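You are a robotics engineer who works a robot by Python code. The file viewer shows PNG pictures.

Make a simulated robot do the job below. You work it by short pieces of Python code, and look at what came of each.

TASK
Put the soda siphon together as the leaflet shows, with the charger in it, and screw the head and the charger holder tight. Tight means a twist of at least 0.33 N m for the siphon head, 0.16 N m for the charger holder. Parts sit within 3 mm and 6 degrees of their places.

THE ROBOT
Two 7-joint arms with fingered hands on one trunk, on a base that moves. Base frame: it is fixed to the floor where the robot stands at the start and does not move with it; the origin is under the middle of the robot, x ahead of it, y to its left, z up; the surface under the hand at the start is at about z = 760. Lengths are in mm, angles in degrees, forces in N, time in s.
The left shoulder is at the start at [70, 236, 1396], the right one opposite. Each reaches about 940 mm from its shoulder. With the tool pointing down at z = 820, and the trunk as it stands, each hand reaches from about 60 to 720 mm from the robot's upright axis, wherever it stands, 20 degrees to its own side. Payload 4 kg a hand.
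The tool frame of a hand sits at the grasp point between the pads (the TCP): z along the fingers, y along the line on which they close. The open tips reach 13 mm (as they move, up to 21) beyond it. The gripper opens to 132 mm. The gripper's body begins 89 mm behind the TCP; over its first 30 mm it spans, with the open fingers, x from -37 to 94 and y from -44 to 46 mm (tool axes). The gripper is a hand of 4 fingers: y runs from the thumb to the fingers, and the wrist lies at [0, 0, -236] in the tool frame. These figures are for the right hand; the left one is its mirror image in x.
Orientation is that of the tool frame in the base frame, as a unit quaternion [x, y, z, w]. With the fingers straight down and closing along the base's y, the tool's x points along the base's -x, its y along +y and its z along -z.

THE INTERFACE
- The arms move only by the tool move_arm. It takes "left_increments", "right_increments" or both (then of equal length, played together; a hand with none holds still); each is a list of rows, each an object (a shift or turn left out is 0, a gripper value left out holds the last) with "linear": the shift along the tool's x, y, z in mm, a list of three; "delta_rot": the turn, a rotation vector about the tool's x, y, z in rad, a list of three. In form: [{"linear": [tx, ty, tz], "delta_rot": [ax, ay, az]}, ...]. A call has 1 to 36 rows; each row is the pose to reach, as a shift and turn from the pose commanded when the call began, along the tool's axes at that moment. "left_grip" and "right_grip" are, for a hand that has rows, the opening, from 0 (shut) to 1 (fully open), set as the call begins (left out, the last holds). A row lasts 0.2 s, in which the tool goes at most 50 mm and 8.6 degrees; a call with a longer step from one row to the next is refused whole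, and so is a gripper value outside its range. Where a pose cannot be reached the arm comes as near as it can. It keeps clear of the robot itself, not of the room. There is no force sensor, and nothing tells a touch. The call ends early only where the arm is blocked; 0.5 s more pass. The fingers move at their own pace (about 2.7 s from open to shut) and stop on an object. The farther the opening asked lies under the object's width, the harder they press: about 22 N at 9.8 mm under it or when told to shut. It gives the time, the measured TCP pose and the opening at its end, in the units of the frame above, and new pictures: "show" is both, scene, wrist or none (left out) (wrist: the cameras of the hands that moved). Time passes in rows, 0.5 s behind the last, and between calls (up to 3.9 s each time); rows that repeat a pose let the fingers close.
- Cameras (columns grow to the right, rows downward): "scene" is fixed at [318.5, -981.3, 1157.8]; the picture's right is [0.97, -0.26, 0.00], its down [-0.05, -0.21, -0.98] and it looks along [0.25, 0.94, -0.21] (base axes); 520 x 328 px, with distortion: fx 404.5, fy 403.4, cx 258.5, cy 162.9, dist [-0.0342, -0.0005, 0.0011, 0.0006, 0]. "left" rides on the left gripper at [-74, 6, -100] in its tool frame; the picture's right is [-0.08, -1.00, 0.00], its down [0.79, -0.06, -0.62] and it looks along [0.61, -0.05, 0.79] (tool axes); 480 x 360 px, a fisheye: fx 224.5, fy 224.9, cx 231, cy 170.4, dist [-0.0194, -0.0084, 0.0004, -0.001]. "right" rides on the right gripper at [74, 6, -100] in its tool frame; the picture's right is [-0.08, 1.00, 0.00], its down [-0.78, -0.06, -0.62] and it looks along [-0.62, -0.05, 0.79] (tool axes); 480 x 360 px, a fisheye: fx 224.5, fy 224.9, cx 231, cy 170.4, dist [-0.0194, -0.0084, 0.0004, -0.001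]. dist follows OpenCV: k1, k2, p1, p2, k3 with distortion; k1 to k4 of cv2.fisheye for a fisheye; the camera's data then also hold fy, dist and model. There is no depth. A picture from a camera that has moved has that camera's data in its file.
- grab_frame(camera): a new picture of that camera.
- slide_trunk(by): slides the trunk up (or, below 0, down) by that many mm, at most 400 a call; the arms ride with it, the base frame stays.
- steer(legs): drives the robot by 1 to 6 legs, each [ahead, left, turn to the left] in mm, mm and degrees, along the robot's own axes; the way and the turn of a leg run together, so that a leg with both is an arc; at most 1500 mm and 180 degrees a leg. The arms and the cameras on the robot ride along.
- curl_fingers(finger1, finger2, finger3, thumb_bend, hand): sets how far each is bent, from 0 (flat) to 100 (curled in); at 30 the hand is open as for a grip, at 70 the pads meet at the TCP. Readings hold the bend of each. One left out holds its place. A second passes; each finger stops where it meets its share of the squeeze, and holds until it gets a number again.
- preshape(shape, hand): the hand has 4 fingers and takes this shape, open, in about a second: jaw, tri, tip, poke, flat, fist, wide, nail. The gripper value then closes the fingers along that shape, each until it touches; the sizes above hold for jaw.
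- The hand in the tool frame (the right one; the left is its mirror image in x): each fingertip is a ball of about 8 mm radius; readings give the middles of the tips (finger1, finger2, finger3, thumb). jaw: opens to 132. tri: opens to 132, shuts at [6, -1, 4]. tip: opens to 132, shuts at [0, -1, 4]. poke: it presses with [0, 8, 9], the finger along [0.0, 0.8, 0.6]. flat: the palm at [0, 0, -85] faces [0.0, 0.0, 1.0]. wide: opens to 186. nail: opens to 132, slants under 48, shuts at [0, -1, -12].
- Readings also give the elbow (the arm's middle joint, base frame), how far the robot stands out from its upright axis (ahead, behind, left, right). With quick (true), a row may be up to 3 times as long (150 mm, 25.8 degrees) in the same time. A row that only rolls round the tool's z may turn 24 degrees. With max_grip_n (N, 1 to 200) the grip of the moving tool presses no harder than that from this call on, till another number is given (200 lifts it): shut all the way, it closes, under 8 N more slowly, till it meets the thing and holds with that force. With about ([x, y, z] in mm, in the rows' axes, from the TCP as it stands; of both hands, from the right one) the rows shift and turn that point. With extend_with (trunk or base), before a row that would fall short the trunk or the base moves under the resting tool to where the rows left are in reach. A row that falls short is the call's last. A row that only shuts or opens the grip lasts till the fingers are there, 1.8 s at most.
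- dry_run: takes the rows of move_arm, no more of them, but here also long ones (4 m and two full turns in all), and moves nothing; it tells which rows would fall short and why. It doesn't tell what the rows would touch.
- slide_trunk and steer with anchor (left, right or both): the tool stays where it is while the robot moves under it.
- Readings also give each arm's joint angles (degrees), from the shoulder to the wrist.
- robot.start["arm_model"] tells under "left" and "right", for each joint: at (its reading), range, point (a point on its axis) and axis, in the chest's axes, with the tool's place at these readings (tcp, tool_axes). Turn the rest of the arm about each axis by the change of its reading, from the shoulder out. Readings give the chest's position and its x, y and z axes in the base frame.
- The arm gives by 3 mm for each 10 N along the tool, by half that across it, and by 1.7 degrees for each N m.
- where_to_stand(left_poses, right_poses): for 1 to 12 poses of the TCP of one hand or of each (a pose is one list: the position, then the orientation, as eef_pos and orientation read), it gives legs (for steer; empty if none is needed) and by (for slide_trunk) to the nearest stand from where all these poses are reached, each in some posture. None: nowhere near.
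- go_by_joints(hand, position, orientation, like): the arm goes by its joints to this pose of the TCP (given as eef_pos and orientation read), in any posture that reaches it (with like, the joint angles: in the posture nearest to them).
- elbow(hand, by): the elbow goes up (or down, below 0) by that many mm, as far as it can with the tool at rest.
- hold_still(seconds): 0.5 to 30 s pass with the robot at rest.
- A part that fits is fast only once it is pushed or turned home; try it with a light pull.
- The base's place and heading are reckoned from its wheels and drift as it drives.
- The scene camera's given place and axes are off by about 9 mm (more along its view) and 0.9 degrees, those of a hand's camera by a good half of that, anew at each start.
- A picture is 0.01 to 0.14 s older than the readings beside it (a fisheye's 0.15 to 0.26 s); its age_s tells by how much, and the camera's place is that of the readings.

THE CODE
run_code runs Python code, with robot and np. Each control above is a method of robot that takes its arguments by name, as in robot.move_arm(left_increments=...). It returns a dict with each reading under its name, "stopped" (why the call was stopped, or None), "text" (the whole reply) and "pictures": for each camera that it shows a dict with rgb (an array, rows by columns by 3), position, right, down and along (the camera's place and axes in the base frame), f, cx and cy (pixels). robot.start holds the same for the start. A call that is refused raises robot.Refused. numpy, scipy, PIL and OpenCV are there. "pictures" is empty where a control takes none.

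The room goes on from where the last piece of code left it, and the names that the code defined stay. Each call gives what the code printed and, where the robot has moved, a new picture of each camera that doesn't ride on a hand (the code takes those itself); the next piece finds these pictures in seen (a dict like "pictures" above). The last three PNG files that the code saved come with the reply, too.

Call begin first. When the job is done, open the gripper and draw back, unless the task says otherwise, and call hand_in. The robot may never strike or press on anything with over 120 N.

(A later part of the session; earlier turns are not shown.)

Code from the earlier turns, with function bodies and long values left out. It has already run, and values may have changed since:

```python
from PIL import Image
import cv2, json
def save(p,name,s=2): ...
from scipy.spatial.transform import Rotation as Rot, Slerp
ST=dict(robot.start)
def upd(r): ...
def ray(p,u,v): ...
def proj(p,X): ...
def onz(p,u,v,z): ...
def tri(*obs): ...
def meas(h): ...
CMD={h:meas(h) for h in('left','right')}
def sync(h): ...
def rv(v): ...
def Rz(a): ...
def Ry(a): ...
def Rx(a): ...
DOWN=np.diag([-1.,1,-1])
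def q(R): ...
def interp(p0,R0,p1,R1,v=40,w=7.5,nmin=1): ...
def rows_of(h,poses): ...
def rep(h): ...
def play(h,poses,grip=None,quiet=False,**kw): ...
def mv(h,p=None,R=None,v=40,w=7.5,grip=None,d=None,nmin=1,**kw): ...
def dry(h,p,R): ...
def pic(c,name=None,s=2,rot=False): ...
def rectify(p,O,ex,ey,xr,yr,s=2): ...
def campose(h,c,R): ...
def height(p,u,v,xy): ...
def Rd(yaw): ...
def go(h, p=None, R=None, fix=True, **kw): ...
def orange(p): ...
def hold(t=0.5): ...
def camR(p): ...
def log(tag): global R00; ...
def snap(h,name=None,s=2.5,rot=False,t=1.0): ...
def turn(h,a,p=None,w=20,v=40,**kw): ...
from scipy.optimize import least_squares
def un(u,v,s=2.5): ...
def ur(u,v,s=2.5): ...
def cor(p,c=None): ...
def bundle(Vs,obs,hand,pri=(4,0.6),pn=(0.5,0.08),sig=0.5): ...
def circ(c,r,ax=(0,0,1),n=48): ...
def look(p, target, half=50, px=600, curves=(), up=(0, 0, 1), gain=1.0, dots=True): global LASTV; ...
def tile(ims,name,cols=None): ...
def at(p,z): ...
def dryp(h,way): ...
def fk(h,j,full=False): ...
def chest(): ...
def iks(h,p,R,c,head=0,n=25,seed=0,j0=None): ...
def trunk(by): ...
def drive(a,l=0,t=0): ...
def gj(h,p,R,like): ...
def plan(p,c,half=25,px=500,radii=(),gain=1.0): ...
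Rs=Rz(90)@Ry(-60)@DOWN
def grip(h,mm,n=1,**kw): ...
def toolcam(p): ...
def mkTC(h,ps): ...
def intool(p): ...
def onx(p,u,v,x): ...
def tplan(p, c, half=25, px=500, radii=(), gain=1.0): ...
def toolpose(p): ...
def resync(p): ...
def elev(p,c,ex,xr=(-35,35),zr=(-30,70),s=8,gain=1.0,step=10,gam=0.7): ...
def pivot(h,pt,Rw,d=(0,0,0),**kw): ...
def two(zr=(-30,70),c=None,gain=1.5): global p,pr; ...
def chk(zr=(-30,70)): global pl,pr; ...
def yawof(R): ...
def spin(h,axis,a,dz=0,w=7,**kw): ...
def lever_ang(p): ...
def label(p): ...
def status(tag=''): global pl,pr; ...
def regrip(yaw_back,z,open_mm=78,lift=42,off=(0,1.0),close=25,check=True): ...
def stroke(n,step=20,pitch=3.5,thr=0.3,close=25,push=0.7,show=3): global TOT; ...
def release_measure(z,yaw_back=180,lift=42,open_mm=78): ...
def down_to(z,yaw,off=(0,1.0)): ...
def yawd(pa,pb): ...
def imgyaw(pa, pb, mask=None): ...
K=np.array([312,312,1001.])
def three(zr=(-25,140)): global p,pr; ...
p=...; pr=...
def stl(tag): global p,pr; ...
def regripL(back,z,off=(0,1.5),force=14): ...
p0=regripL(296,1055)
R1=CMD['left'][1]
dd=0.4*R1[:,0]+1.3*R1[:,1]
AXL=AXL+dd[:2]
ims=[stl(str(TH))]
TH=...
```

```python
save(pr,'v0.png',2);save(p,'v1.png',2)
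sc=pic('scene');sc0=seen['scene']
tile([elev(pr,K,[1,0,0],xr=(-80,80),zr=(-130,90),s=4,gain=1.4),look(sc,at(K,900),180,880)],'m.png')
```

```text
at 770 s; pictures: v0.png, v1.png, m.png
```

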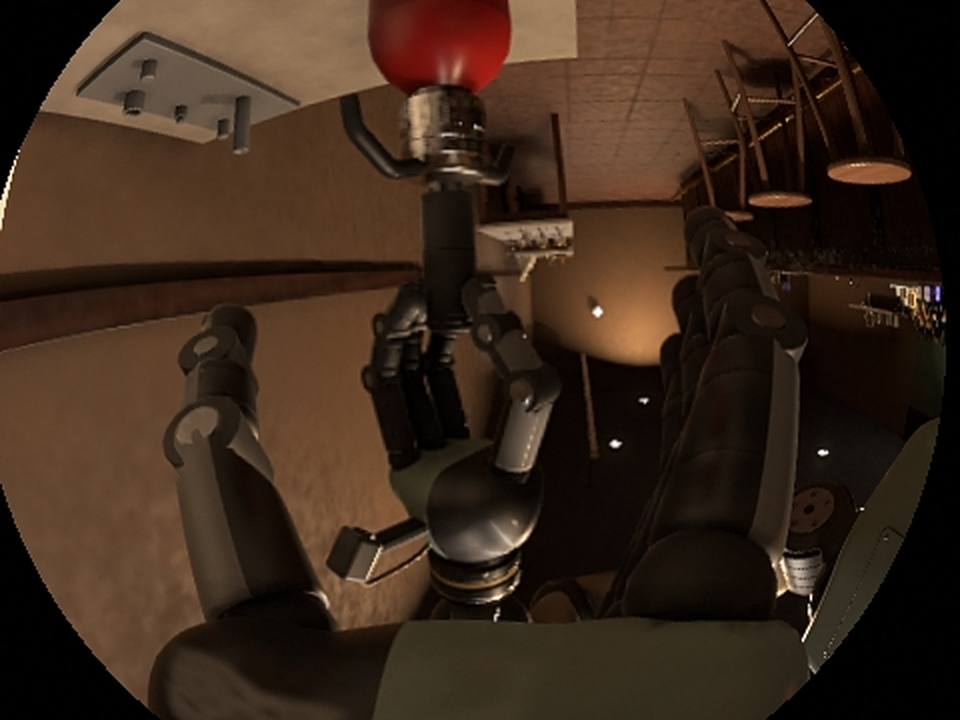

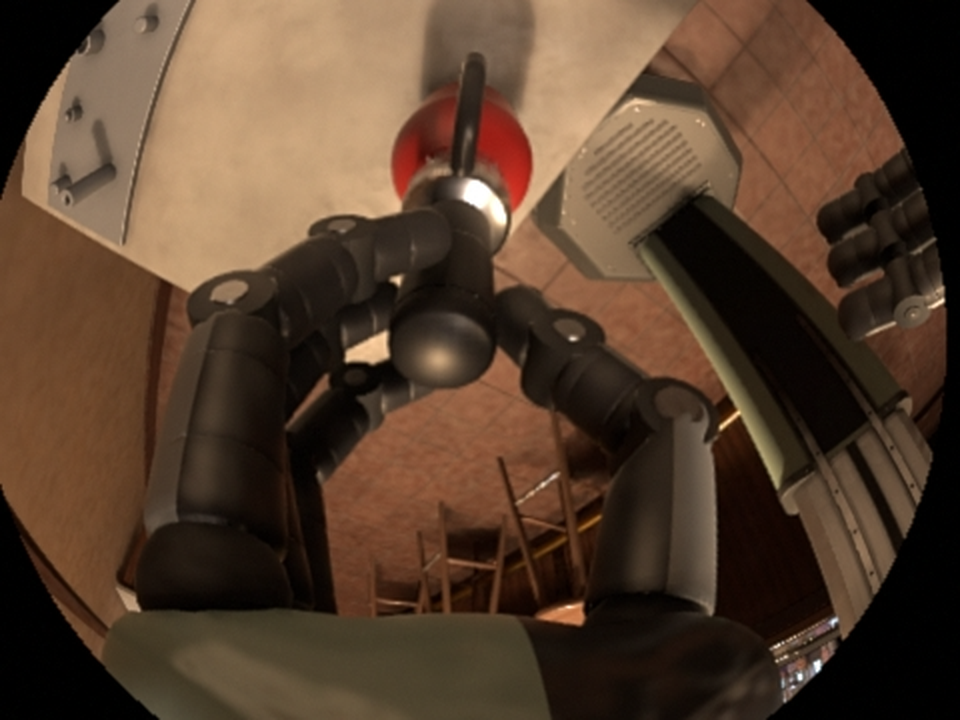

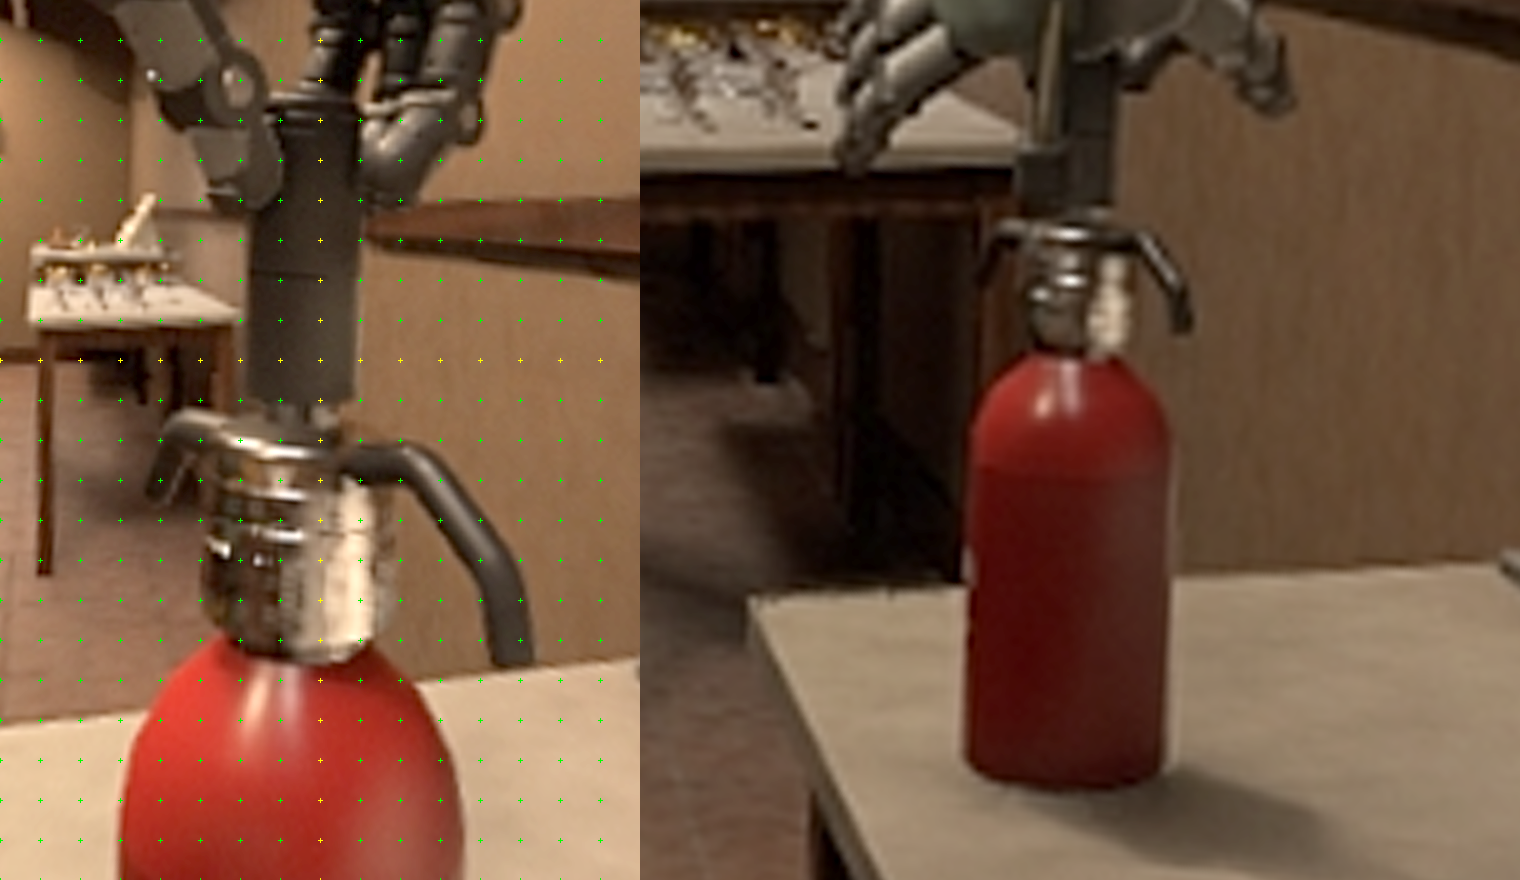

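```python
mv('left',d=[-4,0,-1],v=1,quiet=True)
for w_ in(26,31,38,48,62): grip('left',w_,2)
hold(2)
mv('left',d=[0,0,45],v=10)
pA=snap('left');prA=snap('right',t=0)
turn('left',180);pB=snap('left')
tile([elev(prA,K,[1,0,0],xr=(-80,80),zr=(-130,90),s=4,gain=1.4)[:880,:640]],'m2.png')
tile([plan(x,at(K,1066),half=30,px=400,radii=(13.7,),gain=1.3) for x in(pA,pB)]+[plan(x,at(K,890),half=80,px=400,radii=(42.5,)) for x in(pA,pB)],'m.png')
```

```text
width 26.2 tips [[-23.2, 15.0, 3.5], [0.2, 21.7, 5.6], [22.0, 14.6, 3.6], [-0.3, -22.9, 1.7]] [66.0, 61.0, 67.0, 62.0]
width 32.5 tips [[-23.0, 23.2, 4.6], [-0.2, 23.6, 5.5], [23.6, 22.8, 5.0], [0.2, -24.6, 2.9]] [61.0, 60.0, 61.0, 60.0]
width 38.2 tips [[-23.0, 27.2, 4.3], [0.5, 27.2, 5.0], [22.7, 27.3, 4.6], [0.5, -27.9, 2.0]] [59.0, 59.0, 59.0, 58.0]
width 47.6 tips [[-22.6, 31.8, 5.8], [-0.1, 31.2, 6.1], [23.3, 32.4, 4.7], [0.2, -33.1, 2.8]] [56.0, 56.0, 56.0, 55.0]
width 61.1 tips [[-22.8, 38.0, 5.4], [0.1, 38.8, 5.5], [23.1, 38.6, 4.6], [0.3, -40.9, 2.5]] [52.0, 51.0, 52.0, 51.0]
left pos [ 300.9  308.9 1097.7] err [-3.7 -4.2  1. ] roterr [0.3 0.  0.3] w 61.2 j [ 127.    30.2 -123.5  119.8  -63.4   20.7 -144.9]
left pos [ 301.1  310.4 1097.3] err [-3.5 -2.7  0.6] roterr [0.2 0.2 0.4] w 61.2 j [ 121.7   32.7 -116.4  119.2  -70.2   18.8   33.8]
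at 785 s; pictures: scene, m2.png, m.png
```

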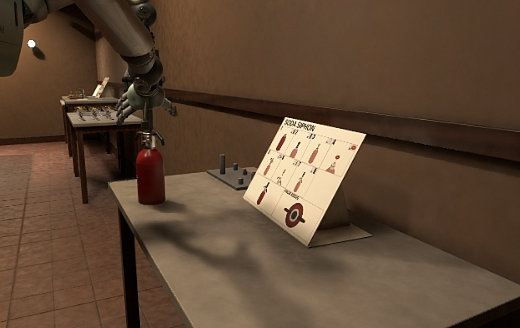

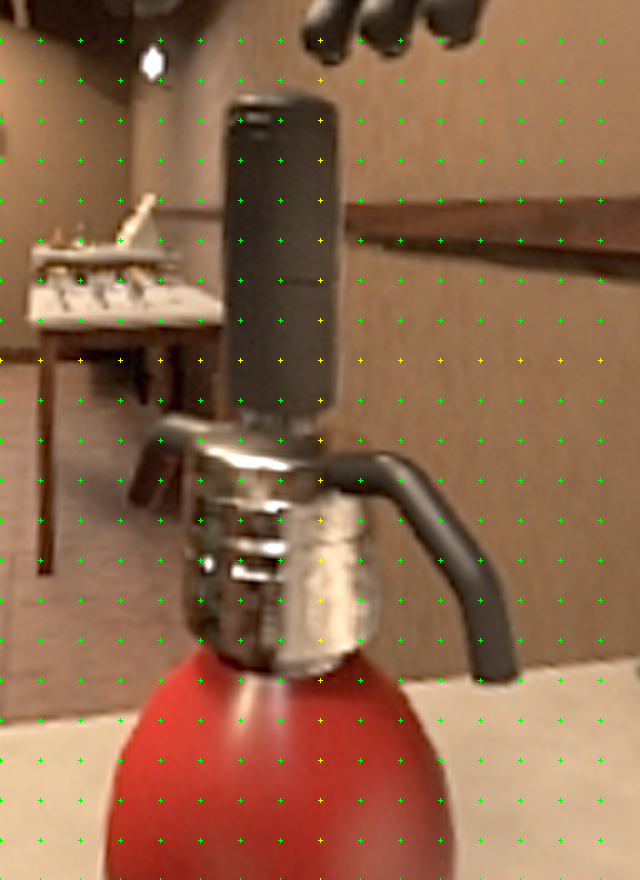

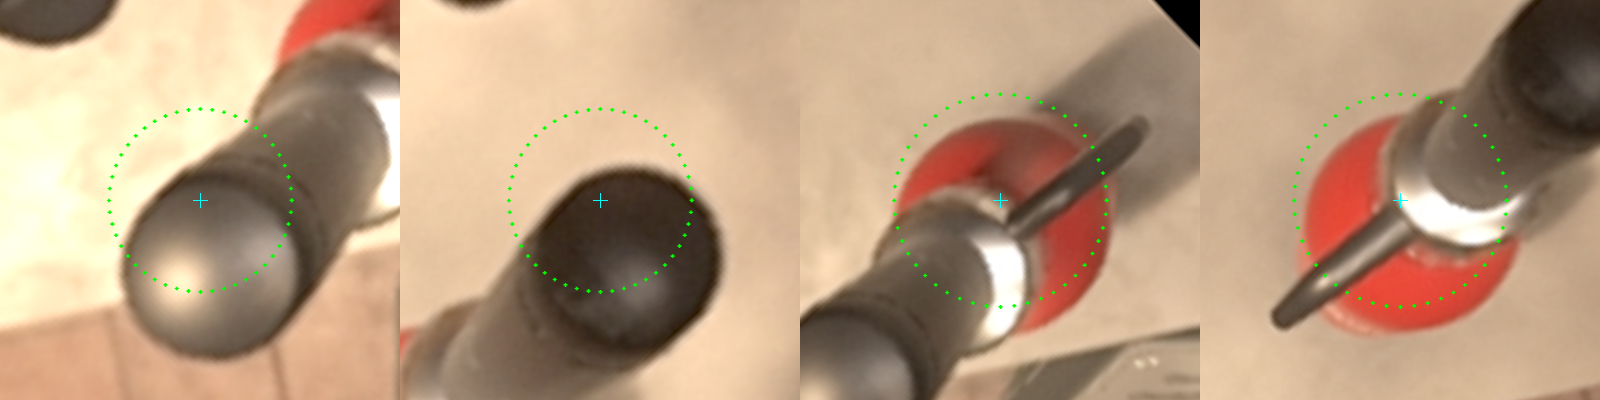

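```python
Bc=np.array([302.6,308.7,840])
Rh=Rz(45)@Ry(-85)@Rd(180);pre=Bc-Rh[:,2]*130
resync(prA)
mv('right',[280,110,1000],Rs);mv('right',[220,100,930],Rz(55)@Ry(-78)@DOWN)
r=upd(robot.elbow(hand='right',by=-200));print(r['stopped'],rep('right'),ST['right_elbow'])
R1=CMD['right'][1];P1=CMD['right'][0]
print(dryp('right',[(P1,R1@Rz(90)),(P1,R1@Rz(179))]))
for j in iks('right',Bc,Rh,chest()[0],n=5,j0=[-19,15,-9,96,-32,14,90]): print(j)
```

```text
resync right [-5.4 -2.8 -1.5] [-0.1  0.1 -0.2]
right pos [ 278.9  107.9 1004.4] err [-1.1 -2.1  4.4] roterr [-0.2  0.1  0. ] w 131.9 j [  90.9   57.5 -125.7  117.3   -8.4   20.   -31.8]
right pos [219.3  99.1 929.2] err [-0.7 -0.9 -0.8] roterr [-0.2  0.2 -0.2] w 131.9 j [  46.9   59.  -124.8  121.1   44.3    1.7  -52.3]
None right pos [217.5 100.4 929.6] err [-2.5  0.4 -0.4] roterr [-0.2  0.1 -0.1] w 131.9 j [-32.4  27.6  -7.1 121.1 -34.8   3.7 -78.2] [-224.7, -233.9, 1060.7]
8 rows: every row is in reach
[ -2.6   9.4 -51.8  82.1   7.   11.2  95.8]
[ 14.1  16.1 -81.1  79.9  32.7   5.4 116.7]
[-11.6  -0.8 -31.4  81.8 -13.7  10.4  79.2]
at 791 s; pictures: scene
```

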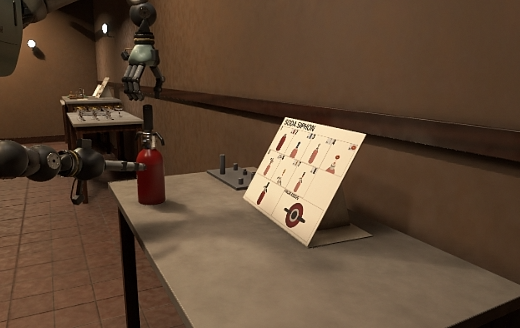

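```python
play('right',[(P1,R1@Rz(18*i)) for i in range(1,11)])
print(dryp('right',[(pre,Rh),(Bc,Rh)]))
mv('right',pre,Rh,v=25)
pr=snap('right');resync(pr)
mv('right',Bc-Rh[:,2]*60,Rh,v=15)
pr=snap('right','v0.png',2);print(toolpose(pr)[0])
tile([look(pr,at(Bc,830),110,800,[circ(at(Bc,762),42.5),circ(at(Bc,840),42.5),circ(at(Bc,890),42.5)])],'m.png')
```

```text
right pos [218.6  99.2 931.4] err [-1.4 -0.8  1.4] roterr [-0.1  0.  -0. ] w 131.9 j [-31.7   8.1   8.8 119.5 -58.7  -1.5  94.8]
4 rows: every row is in reach
right pos [211.6 217.4 851.9] err [0.6 0.3 0.6] roterr [-0.3 -0.1  0. ] w 131.9 j [-33.3  -7.7  -4.3  97.6 -43.8   7.3  65.8]
resync right [0.1 1.1 0.1] [-0.1 -0.1  0.1]
right pos [261.8 265.7 845.8] err [ 1.5 -0.7  0.6] roterr [-0.1 -0.2 -0.1] w 131.9 j [-24.2  -6.8 -13.4  90.2 -33.2   7.1  67.9]
[261.  265.5 845.7]
at 800 s; pictures: scene, v0.png, m.png
```

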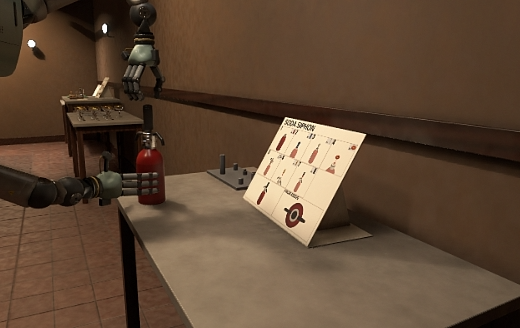

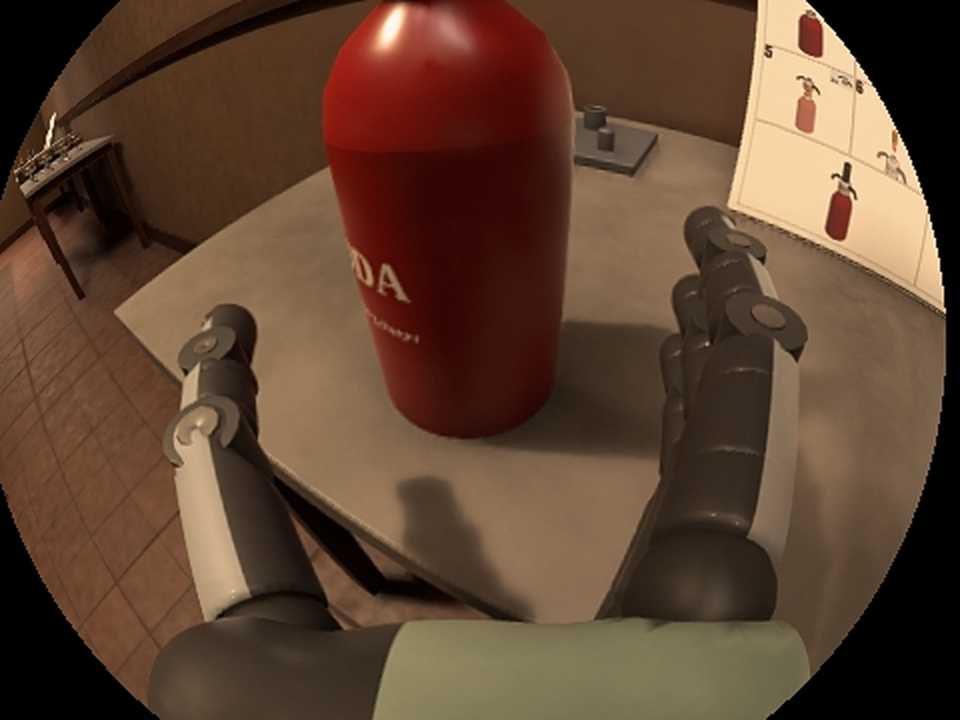

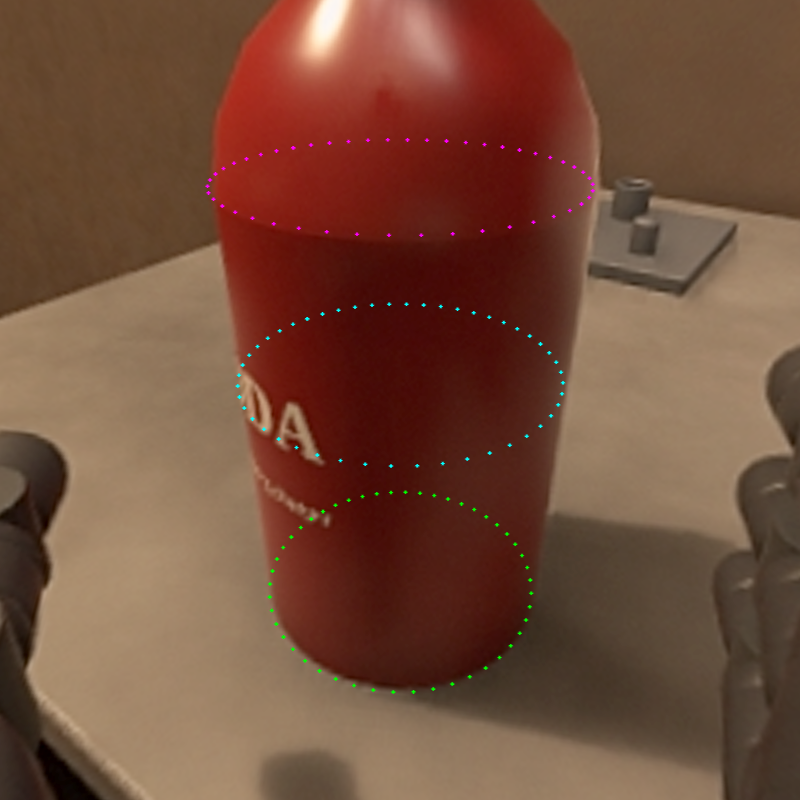

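```python
mv('right',Bc+Rh[:,1]*0.3-Rh[:,2]*0.0+[0,0,5],Rh,v=10)
grip('right',92,5,max_grip_n=200);grip('right',65,8)
resync(snap('left'))
AXL=np.array([302.7,308.8])
turn('left',112,at(AXL,1097));R1=Rd(yawof(CMD['left'][1]))
mv('left',at(AXL,1097)-R1[:,1]*2.5,R1,quiet=True)
mv('left',at(AXL,1050)-R1[:,1]*2.5,R1,v=8)
p0=snap('left');print(toolpose(p0)[0])
tile([tplan(p0,[0,2.5,-14],half=25,px=400,radii=(13.7,),gain=1.3),tplan(p0,[0,2.5,68],half=35,px=400,radii=(13.7,23),gain=1.3)],'m2.png')
```

```text
right pos [304.6 308.4 845.6] err [ 1.8 -0.1  0.6] roterr [-0.2 -0.3  0. ] w 131.9 j [-15.9  -8.3 -19.2  82.9 -26.3   6.9  69.5]
width 91.7 tips [[22.6, 53.4, 5.5], [0.2, 53.5, 4.3], [-22.7, 53.7, 4.4], [0.0, -56.0, 4.1]] [43.0, 42.0, 42.0, 43.0]
width 77.6 tips [[23.2, 45.2, 4.7], [-0.1, 46.1, 4.7], [-23.1, 47.1, 5.0], [-0.4, -49.2, 4.4]] [47.0, 47.0, 46.0, 47.0]
resync left [-3.2 -1.3  0.7] [0.  0.1 0.2]
left pos [ 302.6  308.4 1096.3] err [-0.1 -0.4 -0.7] roterr [-0.1  0.   0. ] w 61.2 j [ 120.    32.5 -115.   118.3  -71.    18.2  145.2]
left pos [ 301.4  308.2 1050.1] err [ 0.9 -1.8  0.1] roterr [ 0.3  0.  -0.1] w 61.2 j [ 115.5   31.6 -118.1  118.1  -68.    12.4  145.5]
[ 301.9  308.7 1049.4]
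at 815 s; pictures: scene, m2.png
```

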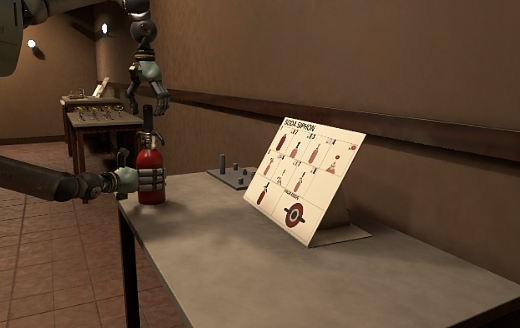

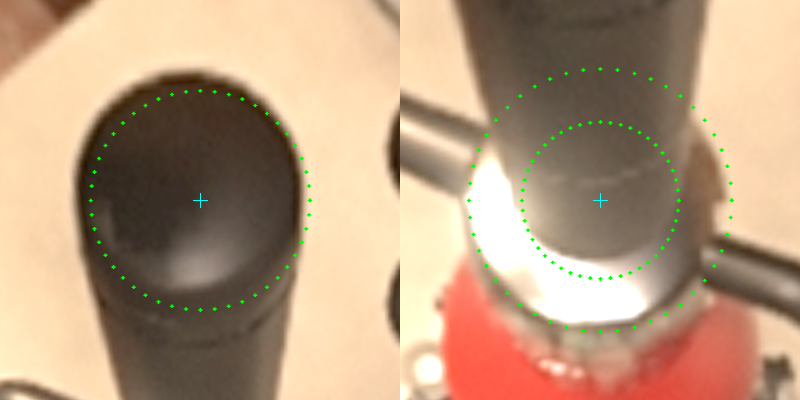

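```python
def camrot(pa,pb,mask=None):
    # world rotation (deg) of camera b against a, from tracked background features
    ga,gb=[cv2.cvtColor(x['rgb'],cv2.COLOR_RGB2GRAY) for x in(pa,pb)]
    f=cv2.goodFeaturesToTrack(ga,250,0.01,5,mask=mask);g,st,_=cv2.calcOpticalFlowPyrLK(ga,gb,f,None,winSize=(13,13),maxLevel=1)
    f=f[st[:,0]==1,0];g=g[st[:,0]==1,0];pc=cor(pa);X=[]
    for u,v in f:
        o,d=ray(pc,u,v);P=o+d*(762-o[2])/min(d[2],-1e-6);loc=Rz(-12.9)@(P-[147,596,762])
        if 0<loc[0]<620 and -1190<loc[1]<0: X.append(P)
        else:
            nw=Rz(12.9)@np.array([1.,0,0]);tw=(620-(o-[147,596,762])@nw)/max(d@nw,1e-6);tf=-o[2]/min(d[2],-1e-6)
            X.append(o+d*min(tw,tf,4000))
    X=np.array(X)
    def res(x):
        q_=dict(pc);Rw=rv(np.radians(x[:3]));q_['position']=pc['position']+x[3:]
        for k in('right','down','along'): q_[k]=Rw@pc[k]
        return np.concatenate([(proj(q_,X)-g).ravel()/0.15,x[3:]/2])
    s=least_squares(res,np.zeros(6),loss='cauchy');return np.round(s.x[:3],2),len(f)
R1=CMD['left'][1];dd=1.5*R1[:,0]-1.2*R1[:,1];mv('left',d=dd,v=2,quiet=True)
AXL=(CMD['left'][0]+2.5*R1[:,1])[:2]
prF=snap('right');
MR=np.zeros((360,480),np.uint8);MR[10:150,45:130]=255;MR[5:100,345:420]=255;MR[150:270,25:75]=255;MR[100:170,410:455]=255
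im=prF['rgb'].copy();im[MR>0]=im[MR>0]*0.7+60;Image.fromarray(im).resize((960,720)).save('v0.png')
grip('left',0,8,max_grip_n=200);mv('left',d=[0,0,-1.0],v=2,quiet=True)
def stl2(tag):
    global p,pr
    p=snap('left',t=0.6);pr=snap('right',t=0);a,R=toolpose(p)
    rr,n=camrot(prF,pr,MR)
    print(tag,'yaw %.0f'%yawof(CMD['left'][1]),a,'err',a-CMD['left'][0],'Lyaw %.2f'%np.degrees(Rot.from_matrix(R@CMD['left'][1].T).as_rotvec())[2],'j7',ST['left_joint angles'][6],ST['left_width'],'| R img',rr.tolist(),n,'read %.2f'%yawd(pr,prF)[2])
    return rr[2]
stl2(str(TH));print(ST['left_fingertips'])
for i in range(14):
    spin('left',AXL,-20,dz=-3*20/360,w=10);TH+=20
    if stl2(str(TH))<-0.2: print('resistance');break
```

```text
width 12.5 tips [[-22.8, 4.7, 4.2], [0.5, 24.4, 4.8], [23.0, 0.2, 1.4], [0.0, -15.5, 3.4]] [72.0, 59.0, 74.0, 66.0]
526 yaw -118 [ 301.7  312.1 1049.9] err [1.6 0.3 0.9] Lyaw 0.01 j7 145.4 12.2 | R img [0.07, 0.15, -0.01] 33 read 0.08
[[-23.4, 4.2, 4.1], [0.5, 24.4, 4.8], [23.2, -1.1, 1.5], [0.0, -15.5, 3.4]]
546 yaw -138 [ 302.   312.  1049.5] err [ 1.3 -0.5  0.7] Lyaw 0.38 j7 125.8 12.1 | R img [0.04, 0.1, -0.02] 33 read 0.10
566 yaw -158 [ 302.5  312.9 1049.2] err [ 1.2 -0.1  0.5] Lyaw 0.15 j7 105.8 12.1 | R img [-0.01, 0.02, 0.02] 33 read 0.05
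586 yaw -178 [ 304.2  314.2 1049. ] err [2.  1.  0.5] Lyaw 0.16 j7 85.8 9.6 | R img [-0.02, -0.03, -0.02] 33 read 0.03
606 yaw 162 [ 304.8  312.7 1049.2] err [ 1.7 -0.4  0.9] Lyaw 0.02 j7 66.1 9.0 | R img [-0.08, -0.1, -0.01] 33 read 0.04
626 yaw 142 [ 306.2  312.2 1048.6] err [ 2.4 -0.5  0.4] Lyaw 0.12 j7 46.5 8.9 | R img [-0.08, -0.17, 0.0] 33 read -0.02
646 yaw 122 [ 305.9  310.7 1049.4] err [ 1.5 -1.3  1.4] Lyaw 0.04 j7 26.4 9.0 | R img [-0.03, -0.39, 0.0] 33 read 0.15
666 yaw 102 [ 305.5  309.4 1049.3] err [ 0.7 -1.8  1.5] Lyaw -0.09 j7 6.5 9.0 | R img [-0.07, -0.41, 0.0] 33 read 0.15
686 yaw 82 [ 305.5  309.6 1048.7] err [ 0.7 -0.7  1.1] Lyaw -0.03 j7 -13.3 9.0 | R img [-0.11, -0.53, 0.01] 33 read 0.05
706 yaw 62 [ 304.4  307.4 1048.8] err [-0.1 -2.2  1.3] Lyaw -0.08 j7 -32.8 9.0 | R img [-0.1, -0.39, -0.03] 33 read 0.03
726 yaw 42 [ 304.2  307.6 1048. ] err [ 0.1 -1.2  0.6] Lyaw 0.05 j7 -52.7 9.5 | R img [-0.06, -0.49, 0.02] 33 read 0.15
746 yaw 22 [ 304.3  306.8 1048.6] err [ 1.  -1.6  1.4] Lyaw -0.01 j7 -72.5 9.5 | R img [0.05, -0.31, -0.03] 33 read 0.07
766 yaw 2 [ 302.7  306.2 1047.5] err [ 0.3 -2.   0.5] Lyaw -0.03 j7 -92.6 9.5 | R img [0.15, -0.26, -0.06] 33 read -0.05
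786 yaw -18 [ 301.2  305.9 1047.9] err [-0.3 -2.4  1.1] Lyaw -0.20 j7 -112.2 9.5 | R img [0.24, -0.09, -0.07] 33 read -0.07
806 yaw -38 [ 300.5  308.3 1049. ] err [-0.3 -0.4  2.4] Lyaw 0.05 j7 -132.3 9.5 | R img [0.32, 0.03, -0.07] 33 read -0.03
at 841 s; pictures: scene, v0.png
```

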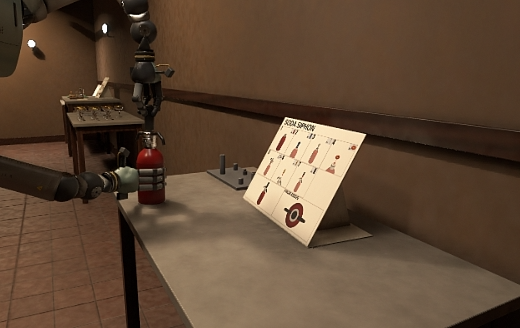

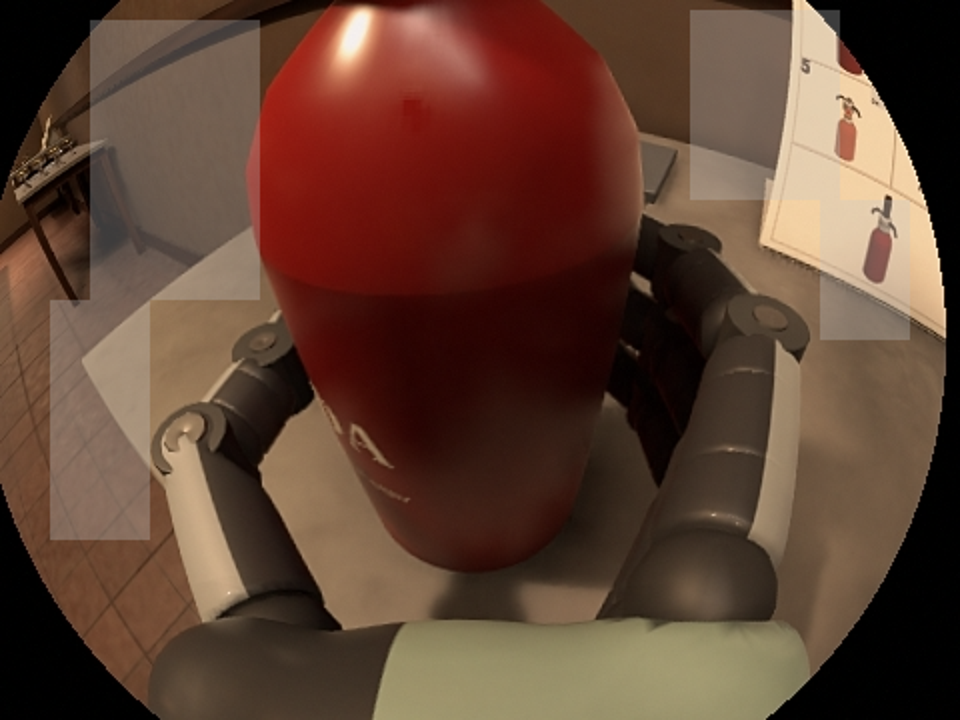

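```python
ML=np.zeros((360,480),np.uint8);cv2.circle(ML,(231,170),215,255,-1);ML[95:,60:385]=0;ML[:120,180:290]=0;ML[290:]=0
pLd,prLd=p,pr
grip('left',55,5)
p=snap('left');pr=snap('right',t=0)
print('left spring',camrot(p,pLd,ML),yawd(pLd,p),'right',camrot(pr,prLd,MR))
mv('left',d=[0,0,50],v=12)
turn('left',200)
Rsl=Rz(-90)@Ry(-60)@Rd(180);tL=campose('left',[Bc[0]-10,Bc[1]+220,1010],Rsl)
def sideview(name='m.png'):
    global plS
    mv('left',[310,480,1100],Rz(-45)@Ry(-30)@Rd(180),grip=1.0,quiet=True);mv('left',tL,Rsl,quiet=True)
    plS=snap('left');tile([elev(plS,at(Bc,1001),[-1,0,0],xr=(-45,45),zr=(-75,75),s=7,gain=1.3)],name)
mv('left',[310,400,1110],Rd(-190))
sideview()
```

```text
width 56.0 tips [[-23.3, 35.3, 5.0], [0.9, 39.8, 4.6], [22.9, 34.3, 4.6], [-0.2, -37.9, 4.7]] [54.0, 51.0, 54.0, 53.0]
left spring (array([-0.1,  0.2, -0.2]), 77) [ 0.   0.1 -0.1] right (array([-0.1, -0.3,  0.1]), 36)
left pos [ 299.5  307.6 1096.5] err [-1.3 -1.1 -0.2] roterr [0.  0.1 0.2] w 55.3 j [ 127.3   29.6 -123.8  119.7  -62.7   21.1 -132.3]
left pos [ 301.4  307.2 1097.6] err [ 0.6 -1.5  0.9] roterr [0.  0.1 0.2] w 55.3 j [ 120.1   32.4 -115.1  118.4  -71.    18.2   65.7]
left pos [ 311.2  399.1 1110.5] err [ 1.2 -0.9  0.5] roterr [-0.1  0.1 -0.1] w 55.3 j [ 124.6   45.  -119.7  118.2  -75.2   19.    58.9]
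at 855 s; pictures: scene, m.png
```

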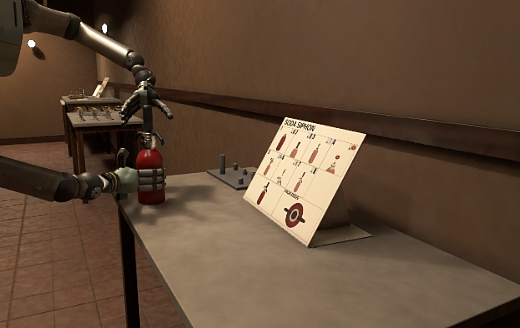

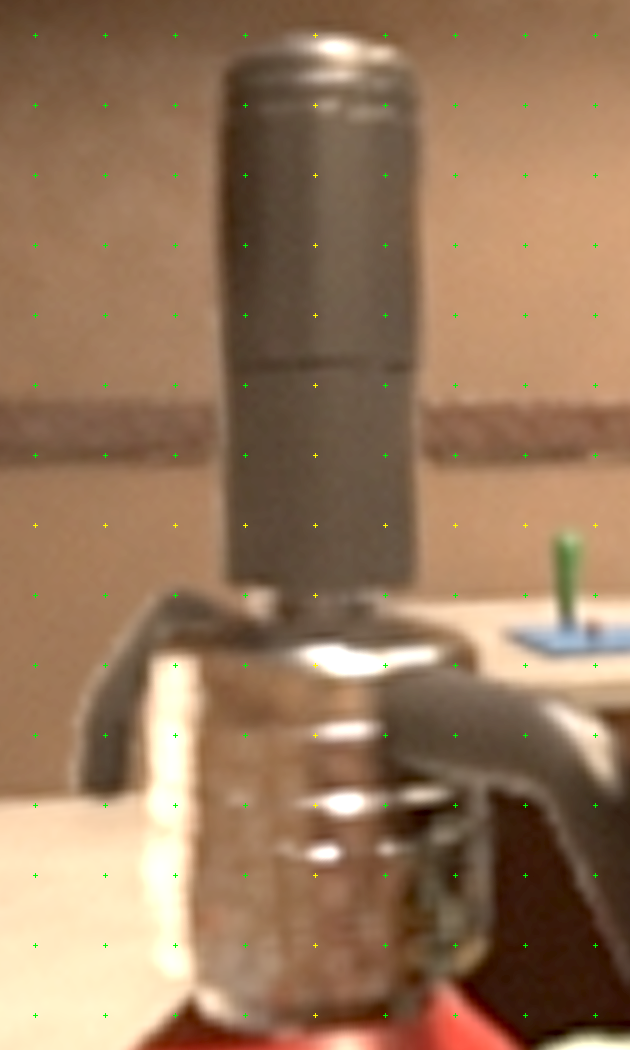

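```python
plS0=plS;resync(plS)
def toTop(z=1049,off=3.8):
    global AXL
    mv('left',[310,480,1100],Rz(-45)@Ry(-30)@Rd(180),grip=60/132,quiet=True);mv('left',[305,400,1115],Rd(-190),quiet=True)
    turn('left',72,at(AX0,1110),quiet=True);resync(snap('left',t=0.7));R1=Rd(-118)
    mv('left',at(AX0,1110)-R1[:,1]*off,R1,quiet=True);mv('left',at(AX0,z)-R1[:,1]*off,R1,v=10,quiet=True)
    p0=snap('left');print(toolpose(p0)[0]);return p0
AX0=np.array([302.7,308.8])
p0=toTop()
def topfit(p0,zt):
    # holder outline in the tool plane z=zt: left/right edges and far edge
    im=tplan(p0,[0,0,zt],half=25,px=500).astype(float).mean(2)
    return im
tile([tplan(p0,[0,3.8,-16],half=25,px=400,radii=(13.7,),gain=1.3),tplan(p0,[0,3.8,65],half=35,px=400,radii=(13.7,23),gain=1.3)],'m2.png')
```

```text
resync left [ 0.2 -1.1 -0.6] [ 0.1 -0.3  0. ]
resync left [0.  1.6 2.2] [-0.1  0.4 -0.1]
[ 300.2  307.6 1047.1]
at 865 s; pictures: scene, m2.png
```

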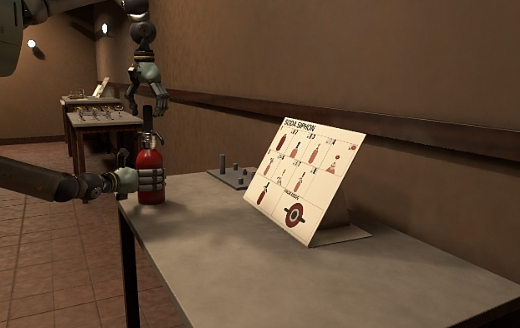

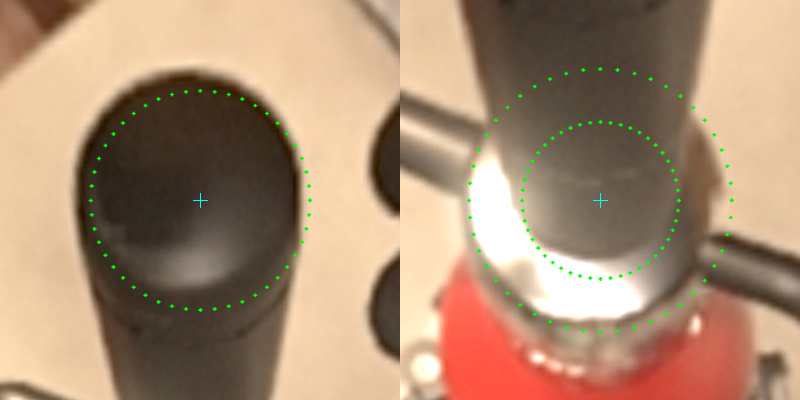

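```python
R1=CMD['left'][1];mv('left',d=0.7*R1[:,0]-1.4*R1[:,1],v=2,quiet=True)
AXL=(CMD['left'][0]+4.0*R1[:,1])[:2]
prF=snap('right')
grip('left',0,8,max_grip_n=200)
stl2(str(TH));print(ST['left_fingertips'])
for i in range(14):
    spin('left',AXL,-20,dz=-2*20/360,w=10);TH+=20
    if stl2(str(TH))<-0.2: print('resistance');break
```

```text
width 10.6 tips [[-23.3, 4.0, 4.5], [-0.4, 26.1, 5.9], [22.9, -1.8, 2.3], [0.2, -14.1, 3.7]] [72.0, 59.0, 74.0, 66.0]
806 yaw -118 [ 298.2  310.4 1046.7] err [-0.2 -1.4 -2.3] Lyaw -0.14 j7 145.9 10.5 | R img [0.13, 0.17, -0.02] 34 read 0.03
[[-23.0, 2.7, 3.2], [-0.4, 26.1, 5.9], [22.9, -1.8, 2.3], [0.2, -14.1, 3.7]]
826 yaw -138 [ 301.3  312.1 1046.4] err [ 2.  -0.9 -2.5] Lyaw 0.27 j7 126.1 9.9 | R img [0.13, 0.14, -0.03] 35 read 0.02
846 yaw -158 [ 301.8  312.1 1047. ] err [ 1.3 -1.6 -1.8] Lyaw 0.23 j7 106.3 9.1 | R img [0.01, 0.12, -0.04] 38 read 0.01
866 yaw -178 [ 303.   314.3 1046.5] err [ 1.2  0.3 -2.2] Lyaw 0.16 j7 86.2 9.1 | R img [-0.03, 0.08, -0.04] 38 read -0.05
886 yaw 162 [ 304.5  312.9 1046.6] err [ 1.3 -0.9 -1.9] Lyaw 0.56 j7 67.0 10.4 | R img [-0.06, 0.02, -0.05] 38 read -0.06
906 yaw 142 [ 305.3  311.9 1046.6] err [ 0.8 -1.3 -1.8] Lyaw 0.14 j7 46.4 8.6 | R img [-0.1, -0.15, -0.04] 38 read -0.04
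926 yaw 122 [ 307.1  310.6 1046. ] err [ 1.7 -1.5 -2.3] Lyaw 0.13 j7 26.5 7.4 | R img [-0.2, -0.1, -0.08] 38 read -0.02
946 yaw 102 [ 307.2  309.4 1046.9] err [ 1.3 -1.4 -1.3] Lyaw 0.24 j7 6.4 7.0 | R img [-0.37, -0.22, -0.04] 38 read -0.13
966 yaw 82 [ 307.7  309.2 1046.3] err [ 1.8 -0.2 -1.8] Lyaw 0.15 j7 -13.3 6.9 | R img [-0.41, -0.43, -0.01] 38 read -0.15
986 yaw 62 [ 307.3  306.5 1047.5] err [ 1.8 -1.6 -0.5] Lyaw 0.12 j7 -33.5 6.9 | R img [-0.32, -0.43, -0.05] 37 read -0.18
1006 yaw 42 [ 305.7  304.2 1046.2] err [ 1.1 -2.8 -1.7] Lyaw 0.11 j7 -52.7 6.0 | R img [-0.19, -0.41, -0.06] 35 read -0.21
1026 yaw 22 [ 304.4  304.3 1046.3] err [ 0.9 -2.  -1.5] Lyaw 0.05 j7 -73.0 6.0 | R img [-0.12, -0.55, -0.01] 34 read -0.05
1046 yaw 2 [ 303.5  304.9 1046.8] err [ 1.4 -1.1 -0.9] Lyaw 0.16 j7 -92.1 6.0 | R img [-0.12, -0.35, -0.05] 38 read -0.07
1066 yaw -18 [ 302.2  306.1 1045.8] err [ 1.5 -0.1 -1.7] Lyaw -0.12 j7 -112.3 5.9 | R img [-0.07, -0.3, -0.04] 38 read -0.06
1086 yaw -38 [ 300.6  305.7 1045.9] err [ 1.1 -1.2 -1.6] Lyaw 0.16 j7 -131.6 5.9 | R img [0.02, -0.24, -0.05] 38 read -0.17
at 891 s; pictures: scene
```

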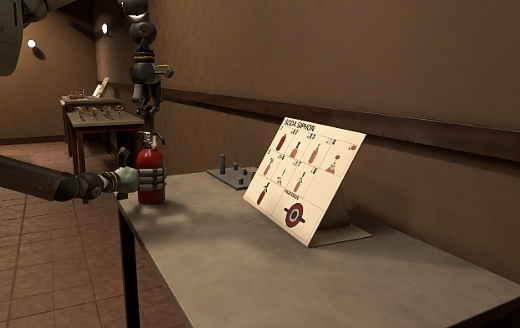

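```python
def off_and_view():
    global p,pr
    pLd,prLd=p,pr;print(ST['left_fingertips']);save(pLd,'v0.png',2)
    grip('left',55,5)
    p=snap('left');pr=snap('right',t=0)
    print('left spring',camrot(p,pLd,ML)[0].tolist(),'right',camrot(pr,prLd,MR)[0].tolist())
    mv('left',d=[0,0,52],v=12,quiet=True)
    y=yawof(CMD['left'][1]);turn('left',(170-y)%360 if ST['left_joint angles'][6]<0 else ((170-y+180)%360-180),quiet=True)
    mv('left',[310,400,1110],Rd(-190),quiet=True)
    sideview()
def cmpS(*ps):
    tile([elev(x,at(Bc,1001),[-1,0,0],xr=(-30,30),zr=(-50,75),s=8,gain=1.3) for x in ps],'m.png')
    for x in ps:
        g=cv2.cvtColor(elev(x,at(Bc,1001),[-1,0,0],xr=(-8,8),zr=(-50,75),s=8,step=1000),cv2.COLOR_RGB2GRAY).astype(float);pf=g.mean(1);z=75-np.arange(len(pf))/8
        def pk(a,b,sg): m=(z>a)&(z<b);w=sg*pf[m];w=np.clip(w-np.percentile(w,70),0,None);return (w*z[m]).sum()/w.sum()
        gr,r3,r2=pk(15,27,-1),pk(-43,-36,1),pk(-33,-26,1);print('groove %.2f ring2 %.2f ring3 %.2f diff %.2f'%(gr,r2,r3,gr-(r2+r3)/2))
off_and_view();plS1=plS;cmpS(plS0,plS1)
```

```text
[[-22.7, -5.4, 0.3], [-0.5, 26.4, 5.3], [22.7, -10.1, 0.1], [0.0, -11.8, 2.6]]
width 56.3 tips [[-23.2, 35.2, 5.4], [-0.3, 40.4, 4.8], [23.3, 34.9, 4.4], [0.1, -37.0, 3.1]] [54.0, 50.0, 54.0, 53.0]
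left spring [-0.16, 0.06, -0.08] right [-0.08, -0.18, -0.0]
groove 23.04 ring2 -29.35 ring3 -39.64 diff 57.53
groove 21.44 ring2 -29.09 ring3 -39.86 diff 55.91
at 905 s; pictures: scene, v0.png, m.png
```

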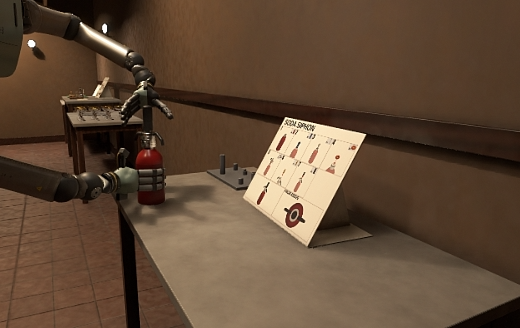

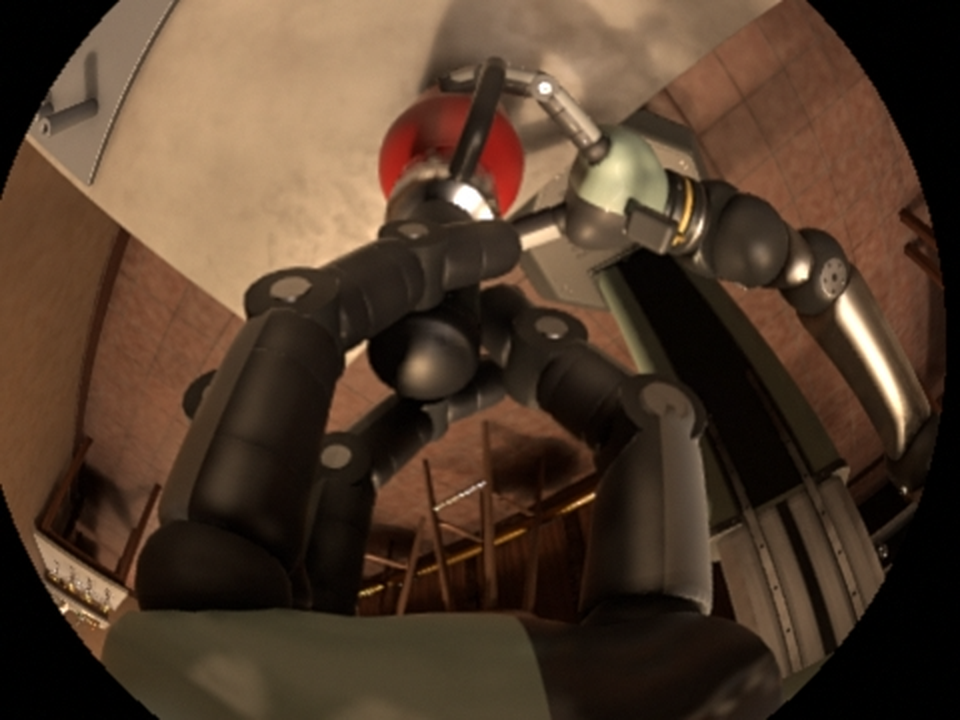

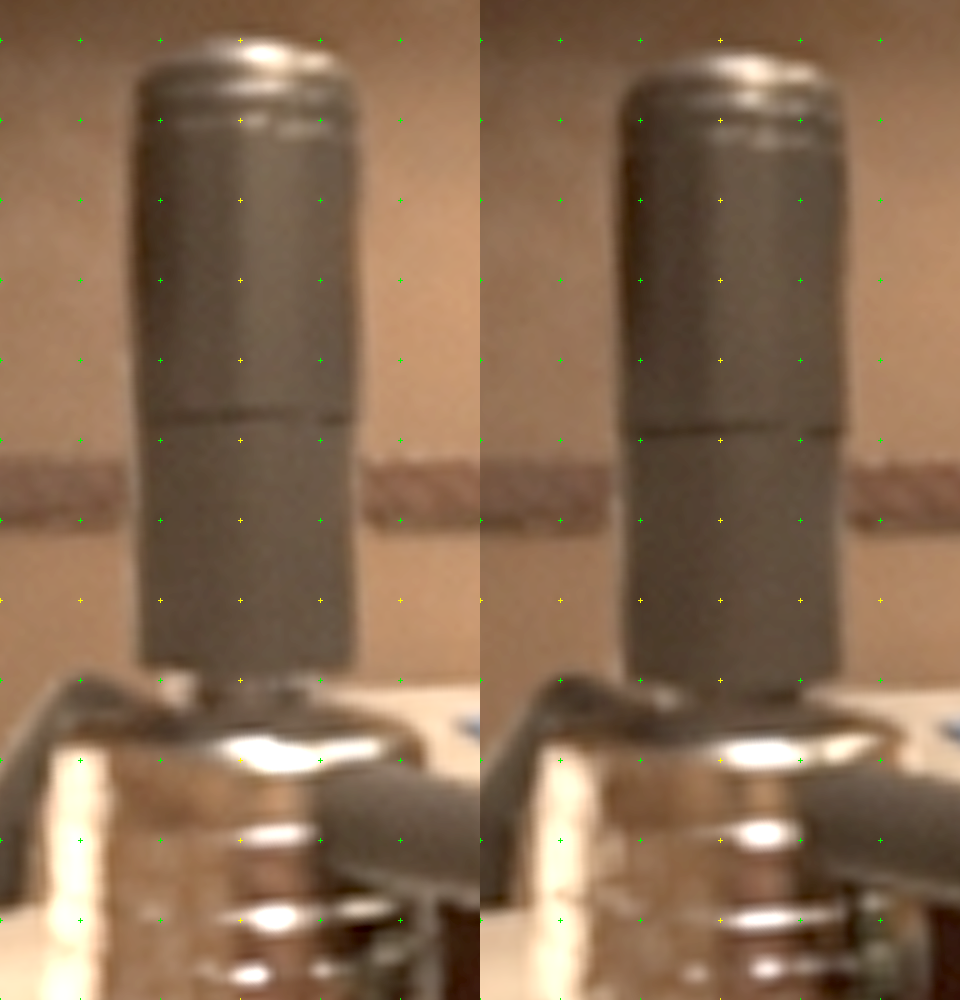

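```python
p0=toTop(z=1048,off=3.5)
tile([tplan(p0,[0,3.5,-17],half=25,px=400,radii=(13.7,),gain=1.3),tplan(p0,[0,3.5,63],half=35,px=400,radii=(13.7,23),gain=1.3)],'m2.png')
```

```text
resync left [-0.3 -1.7 -1.6] [ 0.3 -0.2  0.2]
[ 301.2  311.4 1047.9]
at 917 s; pictures: scene, m2.png
```

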